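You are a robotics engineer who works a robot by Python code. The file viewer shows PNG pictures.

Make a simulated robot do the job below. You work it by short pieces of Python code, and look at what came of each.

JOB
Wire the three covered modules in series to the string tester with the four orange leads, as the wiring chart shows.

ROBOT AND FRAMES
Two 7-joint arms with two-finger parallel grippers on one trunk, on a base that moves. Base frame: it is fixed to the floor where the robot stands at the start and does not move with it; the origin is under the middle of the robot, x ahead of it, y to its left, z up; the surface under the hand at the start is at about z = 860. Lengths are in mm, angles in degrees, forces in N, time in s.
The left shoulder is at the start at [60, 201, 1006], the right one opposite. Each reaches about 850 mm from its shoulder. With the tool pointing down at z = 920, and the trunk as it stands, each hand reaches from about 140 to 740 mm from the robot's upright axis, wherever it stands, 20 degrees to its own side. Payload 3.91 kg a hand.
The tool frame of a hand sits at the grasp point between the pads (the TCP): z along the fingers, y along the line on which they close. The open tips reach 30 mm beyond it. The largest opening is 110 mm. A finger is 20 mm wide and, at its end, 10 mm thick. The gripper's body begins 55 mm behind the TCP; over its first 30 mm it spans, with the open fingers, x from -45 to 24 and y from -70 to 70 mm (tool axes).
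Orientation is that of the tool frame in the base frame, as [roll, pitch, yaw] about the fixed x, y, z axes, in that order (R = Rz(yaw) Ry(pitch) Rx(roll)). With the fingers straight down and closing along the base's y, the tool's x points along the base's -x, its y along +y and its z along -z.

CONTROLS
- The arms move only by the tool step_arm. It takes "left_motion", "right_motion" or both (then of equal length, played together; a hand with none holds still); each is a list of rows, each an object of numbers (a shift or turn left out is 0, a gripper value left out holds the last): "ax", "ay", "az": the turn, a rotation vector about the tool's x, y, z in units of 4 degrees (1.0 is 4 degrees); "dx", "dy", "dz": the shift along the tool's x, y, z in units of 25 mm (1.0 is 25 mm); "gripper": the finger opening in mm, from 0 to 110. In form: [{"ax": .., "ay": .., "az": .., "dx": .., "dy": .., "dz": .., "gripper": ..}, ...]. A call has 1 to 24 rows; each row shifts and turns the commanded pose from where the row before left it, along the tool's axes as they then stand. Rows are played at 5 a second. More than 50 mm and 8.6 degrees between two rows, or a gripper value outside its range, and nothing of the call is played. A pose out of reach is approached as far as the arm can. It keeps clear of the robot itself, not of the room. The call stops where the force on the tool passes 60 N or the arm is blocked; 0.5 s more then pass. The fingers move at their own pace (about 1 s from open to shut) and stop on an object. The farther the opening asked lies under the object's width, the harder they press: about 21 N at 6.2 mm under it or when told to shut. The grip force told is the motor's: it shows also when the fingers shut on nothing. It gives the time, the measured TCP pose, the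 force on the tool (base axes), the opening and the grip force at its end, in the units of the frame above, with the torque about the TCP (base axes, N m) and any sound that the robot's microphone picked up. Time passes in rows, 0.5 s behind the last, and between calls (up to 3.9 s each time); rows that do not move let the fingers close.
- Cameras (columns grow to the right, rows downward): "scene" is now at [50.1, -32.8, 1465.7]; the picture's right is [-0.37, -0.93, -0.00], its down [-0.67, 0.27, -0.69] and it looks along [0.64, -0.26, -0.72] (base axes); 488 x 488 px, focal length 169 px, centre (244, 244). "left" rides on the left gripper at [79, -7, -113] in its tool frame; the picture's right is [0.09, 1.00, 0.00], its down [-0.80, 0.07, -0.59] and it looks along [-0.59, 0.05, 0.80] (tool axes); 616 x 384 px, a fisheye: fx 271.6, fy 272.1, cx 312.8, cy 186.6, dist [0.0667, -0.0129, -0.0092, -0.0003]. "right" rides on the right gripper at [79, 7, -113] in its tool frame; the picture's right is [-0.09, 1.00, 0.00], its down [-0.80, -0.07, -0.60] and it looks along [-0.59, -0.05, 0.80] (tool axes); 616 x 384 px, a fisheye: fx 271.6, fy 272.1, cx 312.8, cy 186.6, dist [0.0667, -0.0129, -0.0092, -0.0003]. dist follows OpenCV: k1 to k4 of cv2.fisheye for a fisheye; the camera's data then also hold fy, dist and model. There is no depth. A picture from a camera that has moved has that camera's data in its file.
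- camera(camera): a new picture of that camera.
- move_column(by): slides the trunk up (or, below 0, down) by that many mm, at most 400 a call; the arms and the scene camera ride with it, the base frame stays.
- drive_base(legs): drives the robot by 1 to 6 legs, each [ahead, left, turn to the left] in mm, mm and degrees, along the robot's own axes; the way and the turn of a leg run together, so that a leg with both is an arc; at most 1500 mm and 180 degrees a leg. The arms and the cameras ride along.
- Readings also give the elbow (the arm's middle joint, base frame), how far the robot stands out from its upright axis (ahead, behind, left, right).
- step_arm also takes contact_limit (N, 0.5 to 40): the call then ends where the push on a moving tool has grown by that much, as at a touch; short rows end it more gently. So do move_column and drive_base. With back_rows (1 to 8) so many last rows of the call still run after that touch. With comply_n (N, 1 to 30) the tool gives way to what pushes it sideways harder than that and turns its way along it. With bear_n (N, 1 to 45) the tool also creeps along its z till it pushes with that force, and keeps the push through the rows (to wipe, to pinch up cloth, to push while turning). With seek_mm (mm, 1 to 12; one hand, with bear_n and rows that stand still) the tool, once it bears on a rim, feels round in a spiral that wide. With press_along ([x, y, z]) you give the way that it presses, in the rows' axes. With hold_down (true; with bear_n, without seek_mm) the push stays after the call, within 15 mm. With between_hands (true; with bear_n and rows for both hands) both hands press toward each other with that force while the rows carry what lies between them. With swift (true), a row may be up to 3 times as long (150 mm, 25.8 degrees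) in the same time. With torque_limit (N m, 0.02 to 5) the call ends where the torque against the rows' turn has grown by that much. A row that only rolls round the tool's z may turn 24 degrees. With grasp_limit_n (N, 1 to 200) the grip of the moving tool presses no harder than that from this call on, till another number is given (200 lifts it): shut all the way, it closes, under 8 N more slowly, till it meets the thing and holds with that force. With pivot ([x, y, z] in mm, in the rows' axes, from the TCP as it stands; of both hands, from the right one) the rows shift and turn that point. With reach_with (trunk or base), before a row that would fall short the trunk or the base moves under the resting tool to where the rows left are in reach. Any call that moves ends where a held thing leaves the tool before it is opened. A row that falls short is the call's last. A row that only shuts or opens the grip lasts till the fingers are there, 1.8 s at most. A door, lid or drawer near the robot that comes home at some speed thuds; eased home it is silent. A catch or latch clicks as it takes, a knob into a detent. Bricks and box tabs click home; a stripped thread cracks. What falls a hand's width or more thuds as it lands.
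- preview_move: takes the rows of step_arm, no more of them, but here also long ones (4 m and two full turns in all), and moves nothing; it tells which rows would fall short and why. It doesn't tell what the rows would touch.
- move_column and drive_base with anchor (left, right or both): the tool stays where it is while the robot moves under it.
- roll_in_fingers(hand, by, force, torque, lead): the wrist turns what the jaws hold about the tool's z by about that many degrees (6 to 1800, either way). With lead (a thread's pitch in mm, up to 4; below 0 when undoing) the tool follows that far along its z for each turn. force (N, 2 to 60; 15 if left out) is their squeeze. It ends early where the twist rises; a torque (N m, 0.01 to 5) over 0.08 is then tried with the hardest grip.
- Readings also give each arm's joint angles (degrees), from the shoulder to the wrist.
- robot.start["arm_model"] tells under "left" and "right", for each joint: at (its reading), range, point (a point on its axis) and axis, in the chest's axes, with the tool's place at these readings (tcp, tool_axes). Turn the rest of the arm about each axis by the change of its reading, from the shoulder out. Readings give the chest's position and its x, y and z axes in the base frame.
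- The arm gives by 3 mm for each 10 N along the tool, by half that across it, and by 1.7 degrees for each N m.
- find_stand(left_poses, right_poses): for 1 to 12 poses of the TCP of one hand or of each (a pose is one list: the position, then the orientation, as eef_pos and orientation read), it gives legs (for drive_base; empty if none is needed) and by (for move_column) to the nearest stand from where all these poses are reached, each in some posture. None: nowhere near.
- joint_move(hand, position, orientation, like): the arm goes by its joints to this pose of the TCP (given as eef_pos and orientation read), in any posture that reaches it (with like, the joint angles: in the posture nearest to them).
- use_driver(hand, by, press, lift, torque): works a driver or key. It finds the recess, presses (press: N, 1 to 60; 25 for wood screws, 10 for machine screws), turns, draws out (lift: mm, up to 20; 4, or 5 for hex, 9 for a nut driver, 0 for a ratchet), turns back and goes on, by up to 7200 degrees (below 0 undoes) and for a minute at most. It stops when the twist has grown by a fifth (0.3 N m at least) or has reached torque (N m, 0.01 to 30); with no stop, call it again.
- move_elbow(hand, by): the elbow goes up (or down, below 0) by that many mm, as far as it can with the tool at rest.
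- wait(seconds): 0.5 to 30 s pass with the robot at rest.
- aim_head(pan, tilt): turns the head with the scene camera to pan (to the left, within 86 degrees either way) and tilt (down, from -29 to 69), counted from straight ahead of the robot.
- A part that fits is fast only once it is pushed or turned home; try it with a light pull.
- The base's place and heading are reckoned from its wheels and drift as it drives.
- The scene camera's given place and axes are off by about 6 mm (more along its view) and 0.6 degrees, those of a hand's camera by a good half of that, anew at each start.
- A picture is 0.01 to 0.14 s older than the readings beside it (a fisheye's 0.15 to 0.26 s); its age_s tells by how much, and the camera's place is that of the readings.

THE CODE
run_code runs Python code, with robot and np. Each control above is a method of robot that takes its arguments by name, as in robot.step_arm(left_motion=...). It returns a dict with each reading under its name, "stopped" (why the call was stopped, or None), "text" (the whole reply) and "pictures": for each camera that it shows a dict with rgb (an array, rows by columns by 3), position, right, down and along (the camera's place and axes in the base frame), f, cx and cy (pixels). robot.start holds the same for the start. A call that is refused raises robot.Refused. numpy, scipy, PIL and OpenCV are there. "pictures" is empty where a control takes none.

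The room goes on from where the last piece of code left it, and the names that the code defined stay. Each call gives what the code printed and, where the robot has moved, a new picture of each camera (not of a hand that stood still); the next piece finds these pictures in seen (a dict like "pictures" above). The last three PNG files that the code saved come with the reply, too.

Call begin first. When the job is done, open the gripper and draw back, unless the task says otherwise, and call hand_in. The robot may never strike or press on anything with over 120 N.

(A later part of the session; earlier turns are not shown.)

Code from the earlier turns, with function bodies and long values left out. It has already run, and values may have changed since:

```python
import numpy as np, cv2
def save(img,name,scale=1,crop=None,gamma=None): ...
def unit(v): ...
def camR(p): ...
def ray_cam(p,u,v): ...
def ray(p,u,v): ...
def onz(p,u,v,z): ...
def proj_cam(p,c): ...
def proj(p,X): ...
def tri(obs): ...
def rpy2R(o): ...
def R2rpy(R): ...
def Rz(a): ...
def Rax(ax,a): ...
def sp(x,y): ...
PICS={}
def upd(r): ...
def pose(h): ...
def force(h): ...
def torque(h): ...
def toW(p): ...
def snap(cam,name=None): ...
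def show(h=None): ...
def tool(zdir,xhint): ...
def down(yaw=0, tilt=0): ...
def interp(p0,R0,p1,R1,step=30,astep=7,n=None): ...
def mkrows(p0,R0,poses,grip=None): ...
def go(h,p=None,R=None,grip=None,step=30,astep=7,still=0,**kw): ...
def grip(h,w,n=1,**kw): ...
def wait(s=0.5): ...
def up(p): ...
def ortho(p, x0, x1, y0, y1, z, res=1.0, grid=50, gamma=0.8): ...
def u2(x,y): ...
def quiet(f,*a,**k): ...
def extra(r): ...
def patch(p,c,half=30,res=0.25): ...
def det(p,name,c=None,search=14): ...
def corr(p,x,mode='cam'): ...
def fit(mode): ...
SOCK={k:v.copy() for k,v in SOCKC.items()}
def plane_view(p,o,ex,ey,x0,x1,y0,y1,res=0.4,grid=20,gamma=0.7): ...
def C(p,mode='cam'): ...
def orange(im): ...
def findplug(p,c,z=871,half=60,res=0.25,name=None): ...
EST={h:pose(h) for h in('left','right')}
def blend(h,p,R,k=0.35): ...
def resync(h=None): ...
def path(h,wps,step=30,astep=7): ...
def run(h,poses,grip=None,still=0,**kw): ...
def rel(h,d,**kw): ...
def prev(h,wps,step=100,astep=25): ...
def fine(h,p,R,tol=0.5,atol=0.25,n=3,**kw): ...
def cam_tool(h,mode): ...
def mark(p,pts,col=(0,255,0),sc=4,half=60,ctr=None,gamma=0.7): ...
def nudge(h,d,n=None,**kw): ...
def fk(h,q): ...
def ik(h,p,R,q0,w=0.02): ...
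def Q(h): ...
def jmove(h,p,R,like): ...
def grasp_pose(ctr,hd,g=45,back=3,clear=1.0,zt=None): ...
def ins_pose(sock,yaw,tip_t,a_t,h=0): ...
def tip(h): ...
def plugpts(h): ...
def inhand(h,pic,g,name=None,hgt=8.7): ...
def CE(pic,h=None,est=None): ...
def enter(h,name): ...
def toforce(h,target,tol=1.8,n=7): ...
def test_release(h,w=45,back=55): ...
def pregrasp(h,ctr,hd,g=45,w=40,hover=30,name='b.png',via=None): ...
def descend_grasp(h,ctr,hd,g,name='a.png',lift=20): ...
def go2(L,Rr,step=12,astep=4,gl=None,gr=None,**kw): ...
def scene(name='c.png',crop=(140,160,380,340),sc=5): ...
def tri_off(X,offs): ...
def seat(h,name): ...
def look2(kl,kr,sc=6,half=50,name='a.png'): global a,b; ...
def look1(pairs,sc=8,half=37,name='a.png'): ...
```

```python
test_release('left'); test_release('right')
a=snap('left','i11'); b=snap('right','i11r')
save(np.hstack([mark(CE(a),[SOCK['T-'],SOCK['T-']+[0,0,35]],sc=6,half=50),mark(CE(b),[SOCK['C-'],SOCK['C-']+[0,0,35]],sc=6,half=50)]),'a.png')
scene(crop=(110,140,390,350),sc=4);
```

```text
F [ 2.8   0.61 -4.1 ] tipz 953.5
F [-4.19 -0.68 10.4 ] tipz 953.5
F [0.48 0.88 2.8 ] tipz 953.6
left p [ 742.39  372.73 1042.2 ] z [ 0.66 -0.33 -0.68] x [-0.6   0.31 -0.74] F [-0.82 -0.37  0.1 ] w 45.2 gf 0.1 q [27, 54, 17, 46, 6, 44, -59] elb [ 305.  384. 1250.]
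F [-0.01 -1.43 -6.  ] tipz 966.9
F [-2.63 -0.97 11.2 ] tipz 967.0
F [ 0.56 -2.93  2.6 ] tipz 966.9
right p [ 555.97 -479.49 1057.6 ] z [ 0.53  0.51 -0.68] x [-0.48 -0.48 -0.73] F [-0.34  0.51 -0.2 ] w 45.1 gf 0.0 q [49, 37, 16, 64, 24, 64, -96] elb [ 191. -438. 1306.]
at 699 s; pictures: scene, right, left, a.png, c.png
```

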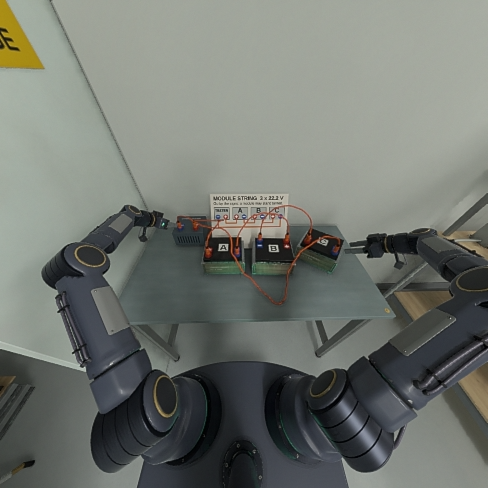

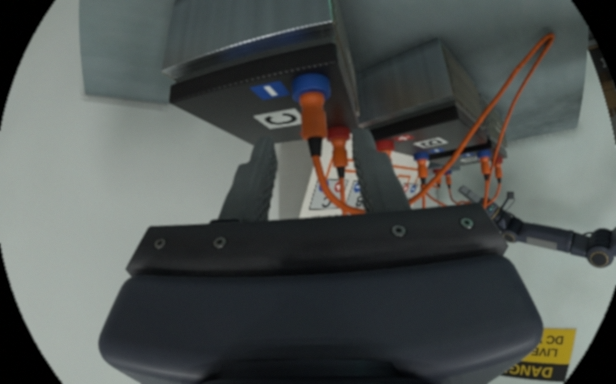

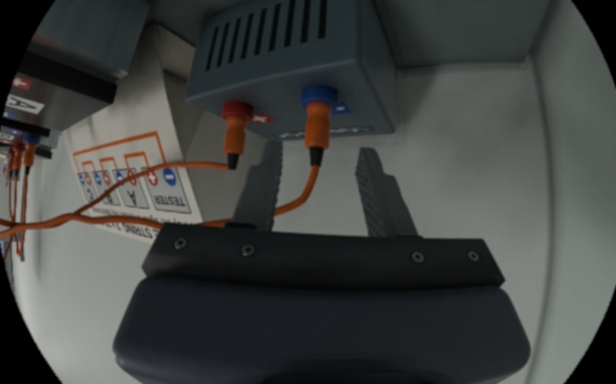

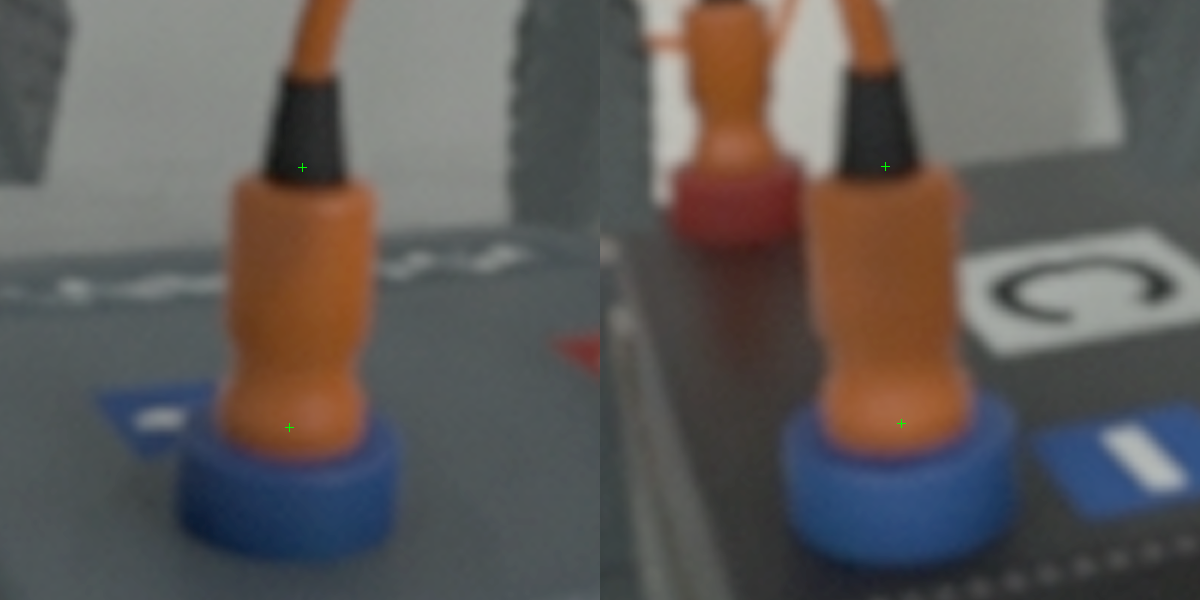

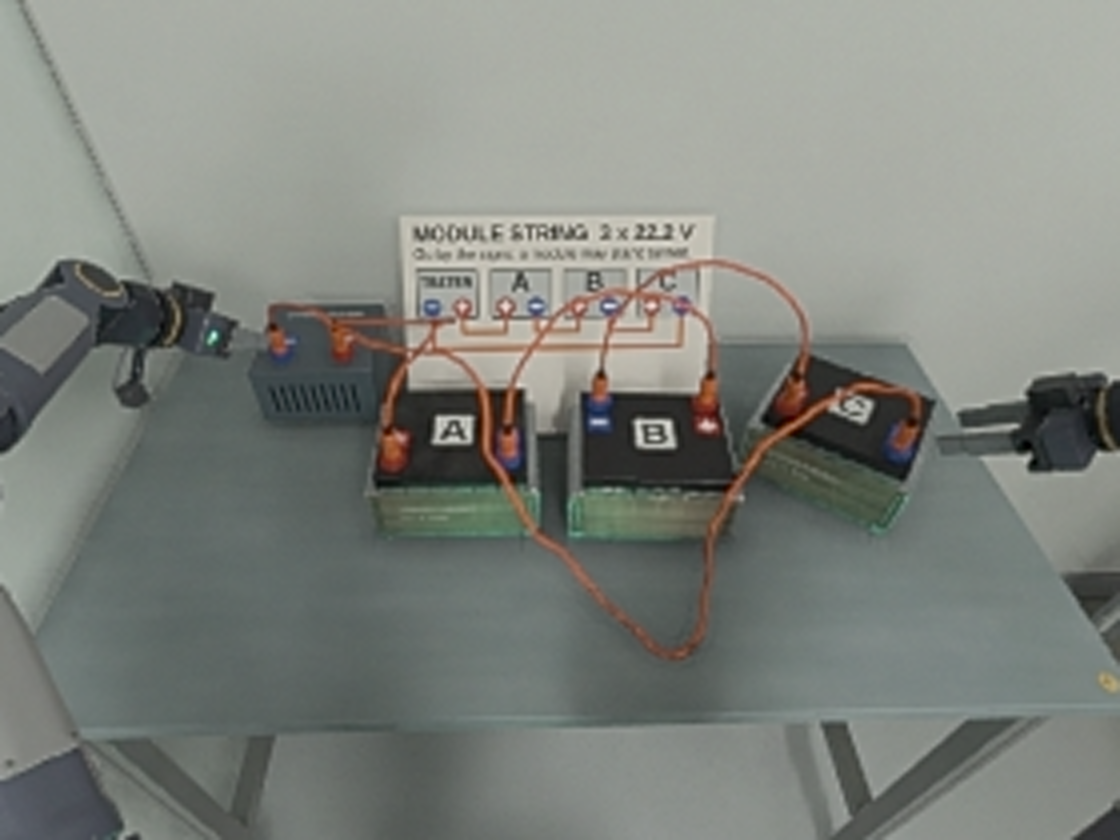

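```python
go2(([620,385,1090],down(-30,35)),([480,-510,1100],down(40,40)),step=15)
go2(([470,310,1100],down(-30,40)),([440,-440,1120],down(30,40)),step=15,gl=110,gr=110)
wait(5); show()
a=snap('left','f1'); b=snap('right','f2'); c=snap('scene','f3')
save(up(a),'a.png',3,crop=(130,130,560,340),gamma=0.7); save(up(b),'b.png',3,crop=(60,140,490,350),gamma=0.7)
save(np.vstack([PICS['s1']['rgb'][185:325,150:370],c['rgb'][185:325,150:370]]),'c.png',5,gamma=0.8)
```

```text
left p [ 468.2   311.25 1100.8 ] z [ 0.55 -0.31 -0.77] x [-0.67  0.38 -0.64] F [-1.03 -0.14 -1.2 ] w 110.0 gf 0.1 q [39, 5, 20, 110, 19, 36, -69] elb [  84.  336. 1416.]
right p [ 439.2  -441.26 1121.2 ] z [ 0.55  0.33 -0.77] x [-0.66 -0.39 -0.64] F [0.  0.  0.3] w 110.0 gf 0.1 q [52, 8, 13, 94, 26, 56, -87] elb [  88. -351. 1405.]
at 710 s; pictures: scene, right, left, a.png, b.png, c.png
```

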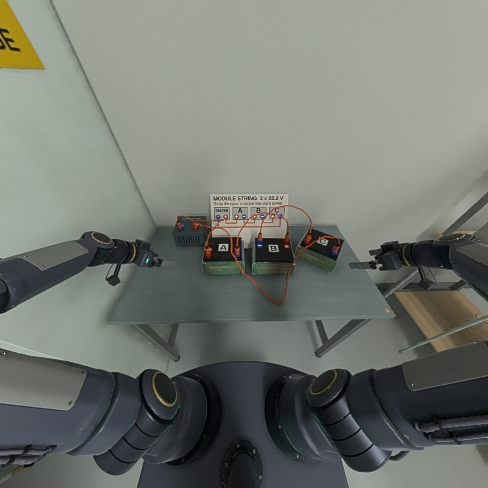

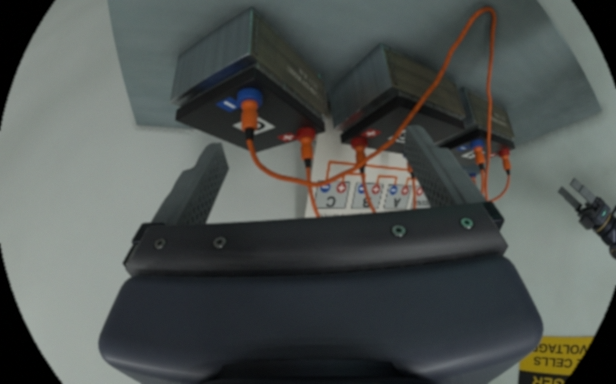

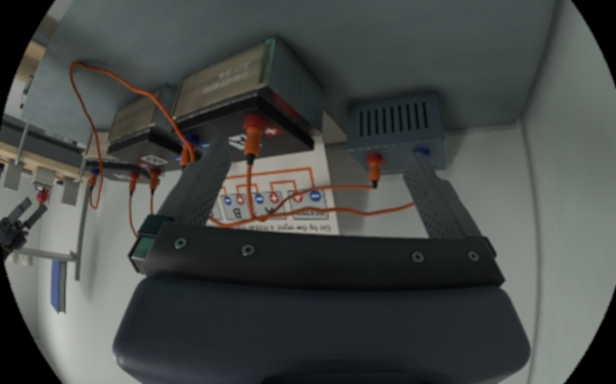

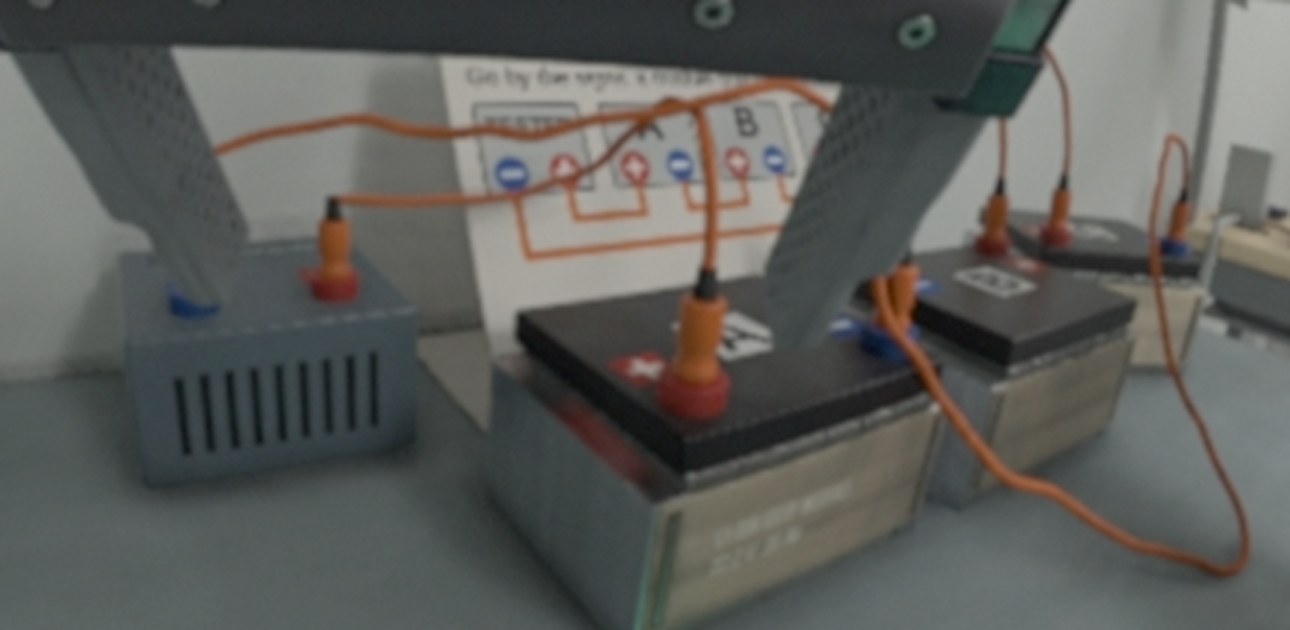

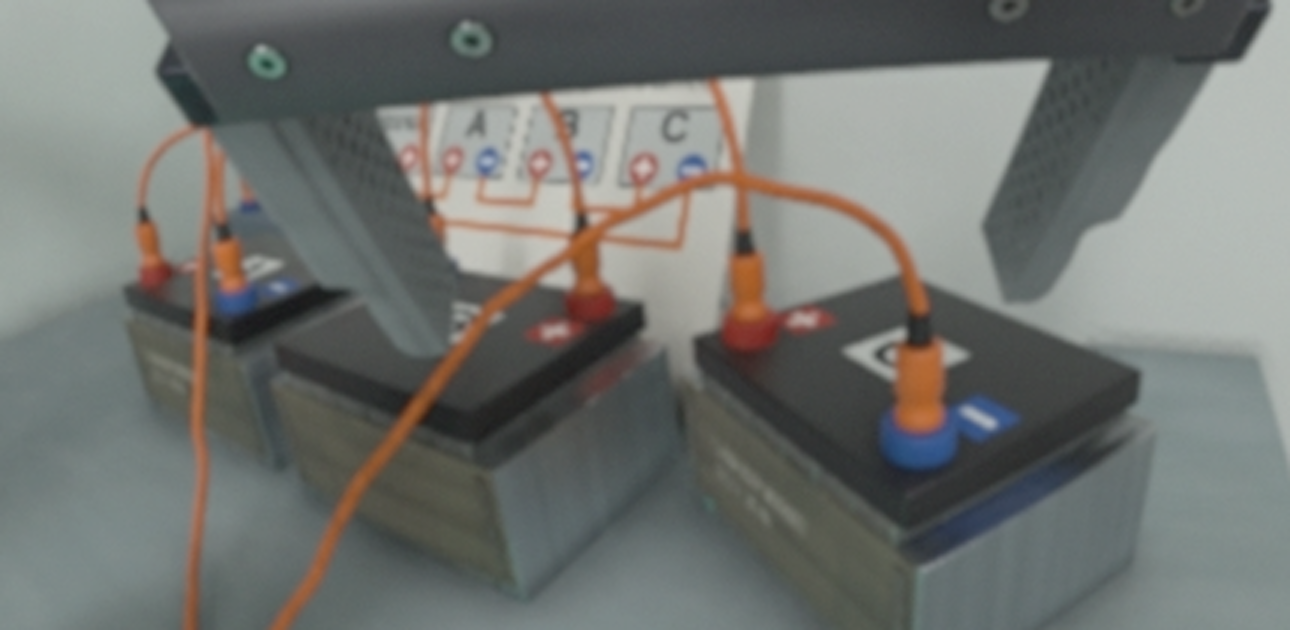

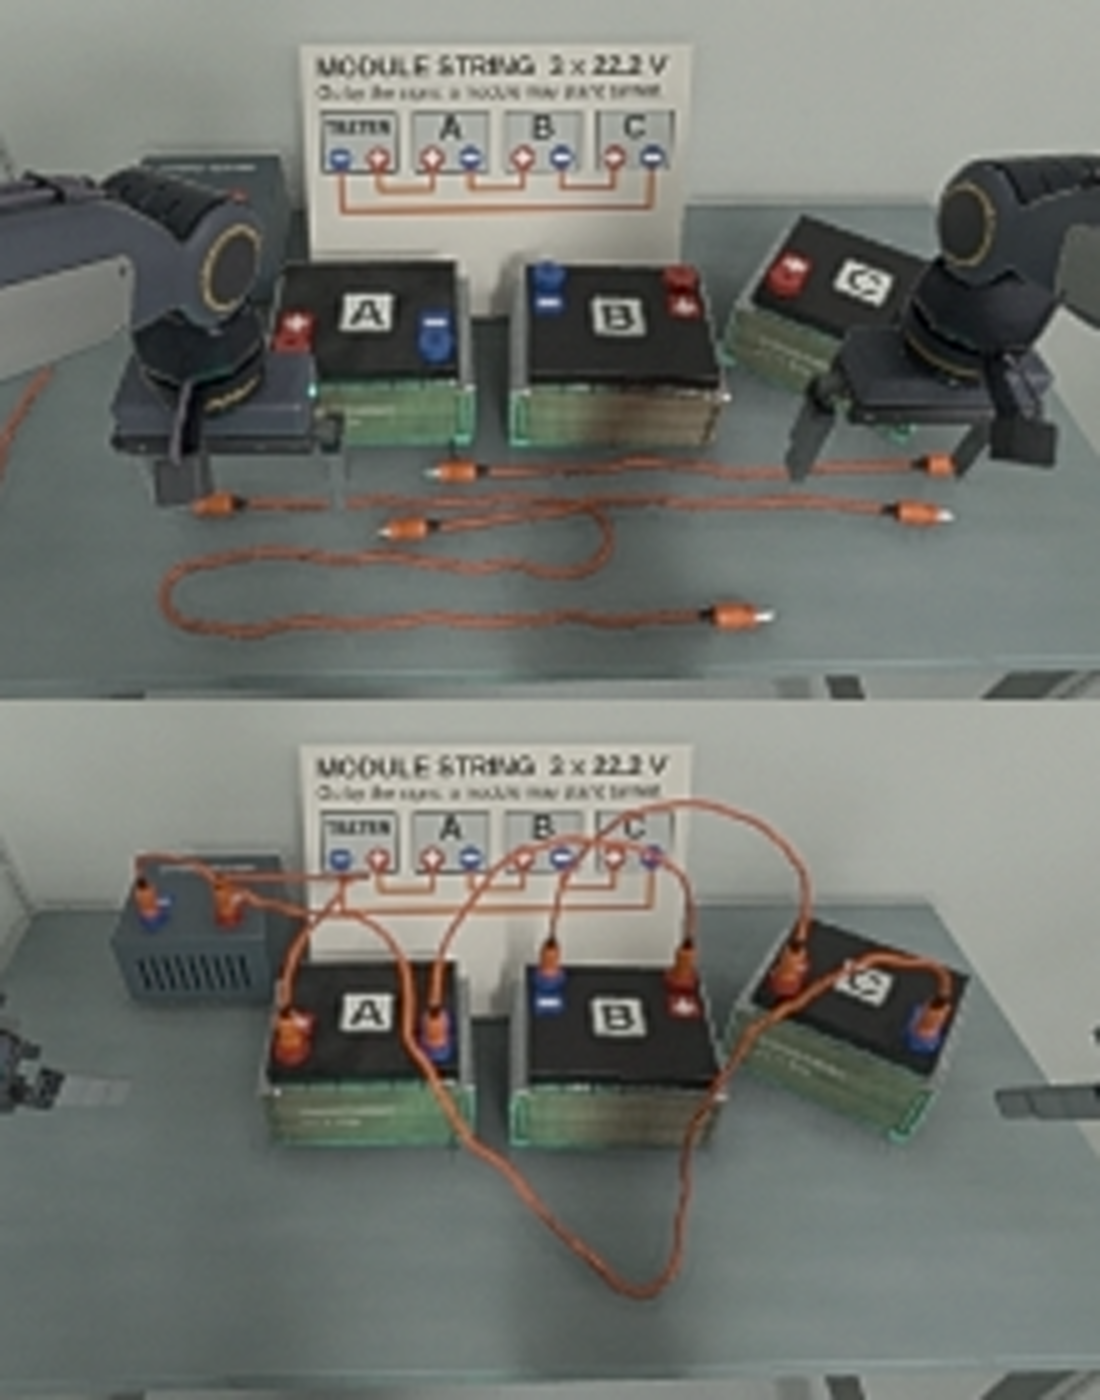

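```python
go2(([380,300,1170],down(-15,10)),([370,-400,1170],down(15,10)),step=20); wait(2); show(); scene(crop=(140,180,380,330),sc=5);
```

```text
left p [ 377.52  299.93 1168.9 ] z [ 0.17 -0.04 -0.98] x [-0.95  0.25 -0.18] F [ 0.21 -0.46 -0.8 ] w 110.0 gf 0.0 q [31, -6, 26, 104, -15, 70, -17] elb [  33.  301. 1427.]
right p [ 370.26 -399.64 1170.1 ] z [ 0.17  0.04 -0.99] x [-0.95 -0.25 -0.17] F [0.5  0.11 0.1 ] w 110.0 gf 0.1 q [40, -3, 20, 96, -12, 72, -36] elb [  46. -308. 1425.]
at 714 s; pictures: scene, right, left, c.png
```

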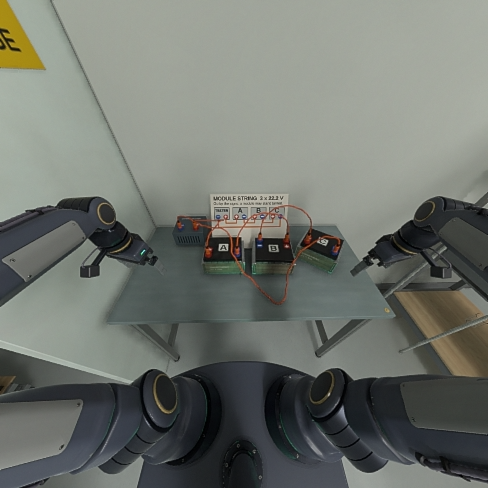

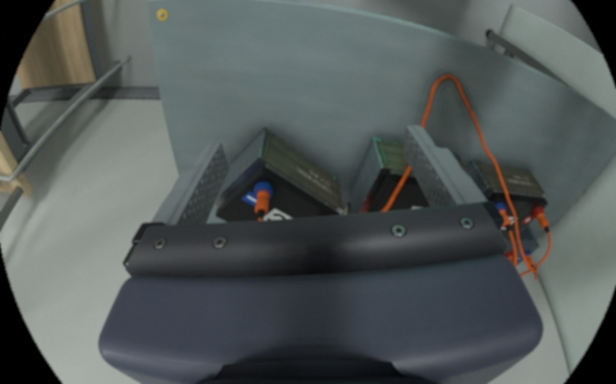

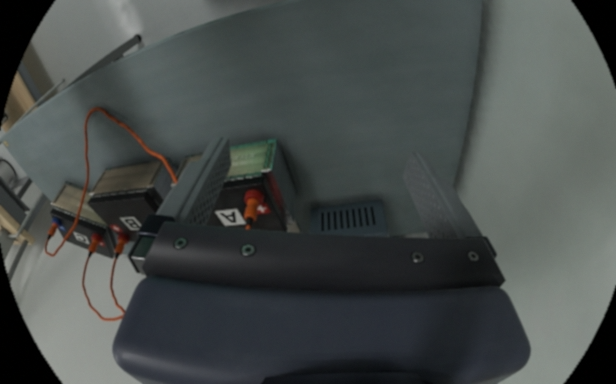

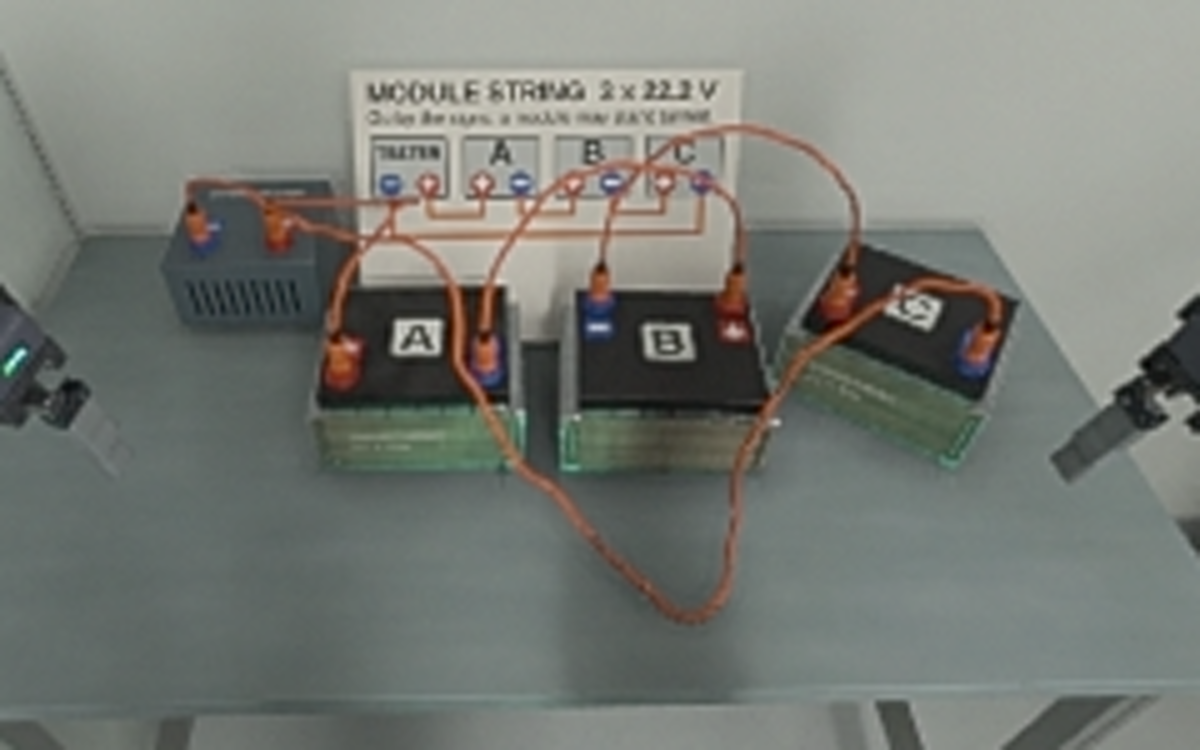

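Request:
hand_in()

```text
Handed in.
```

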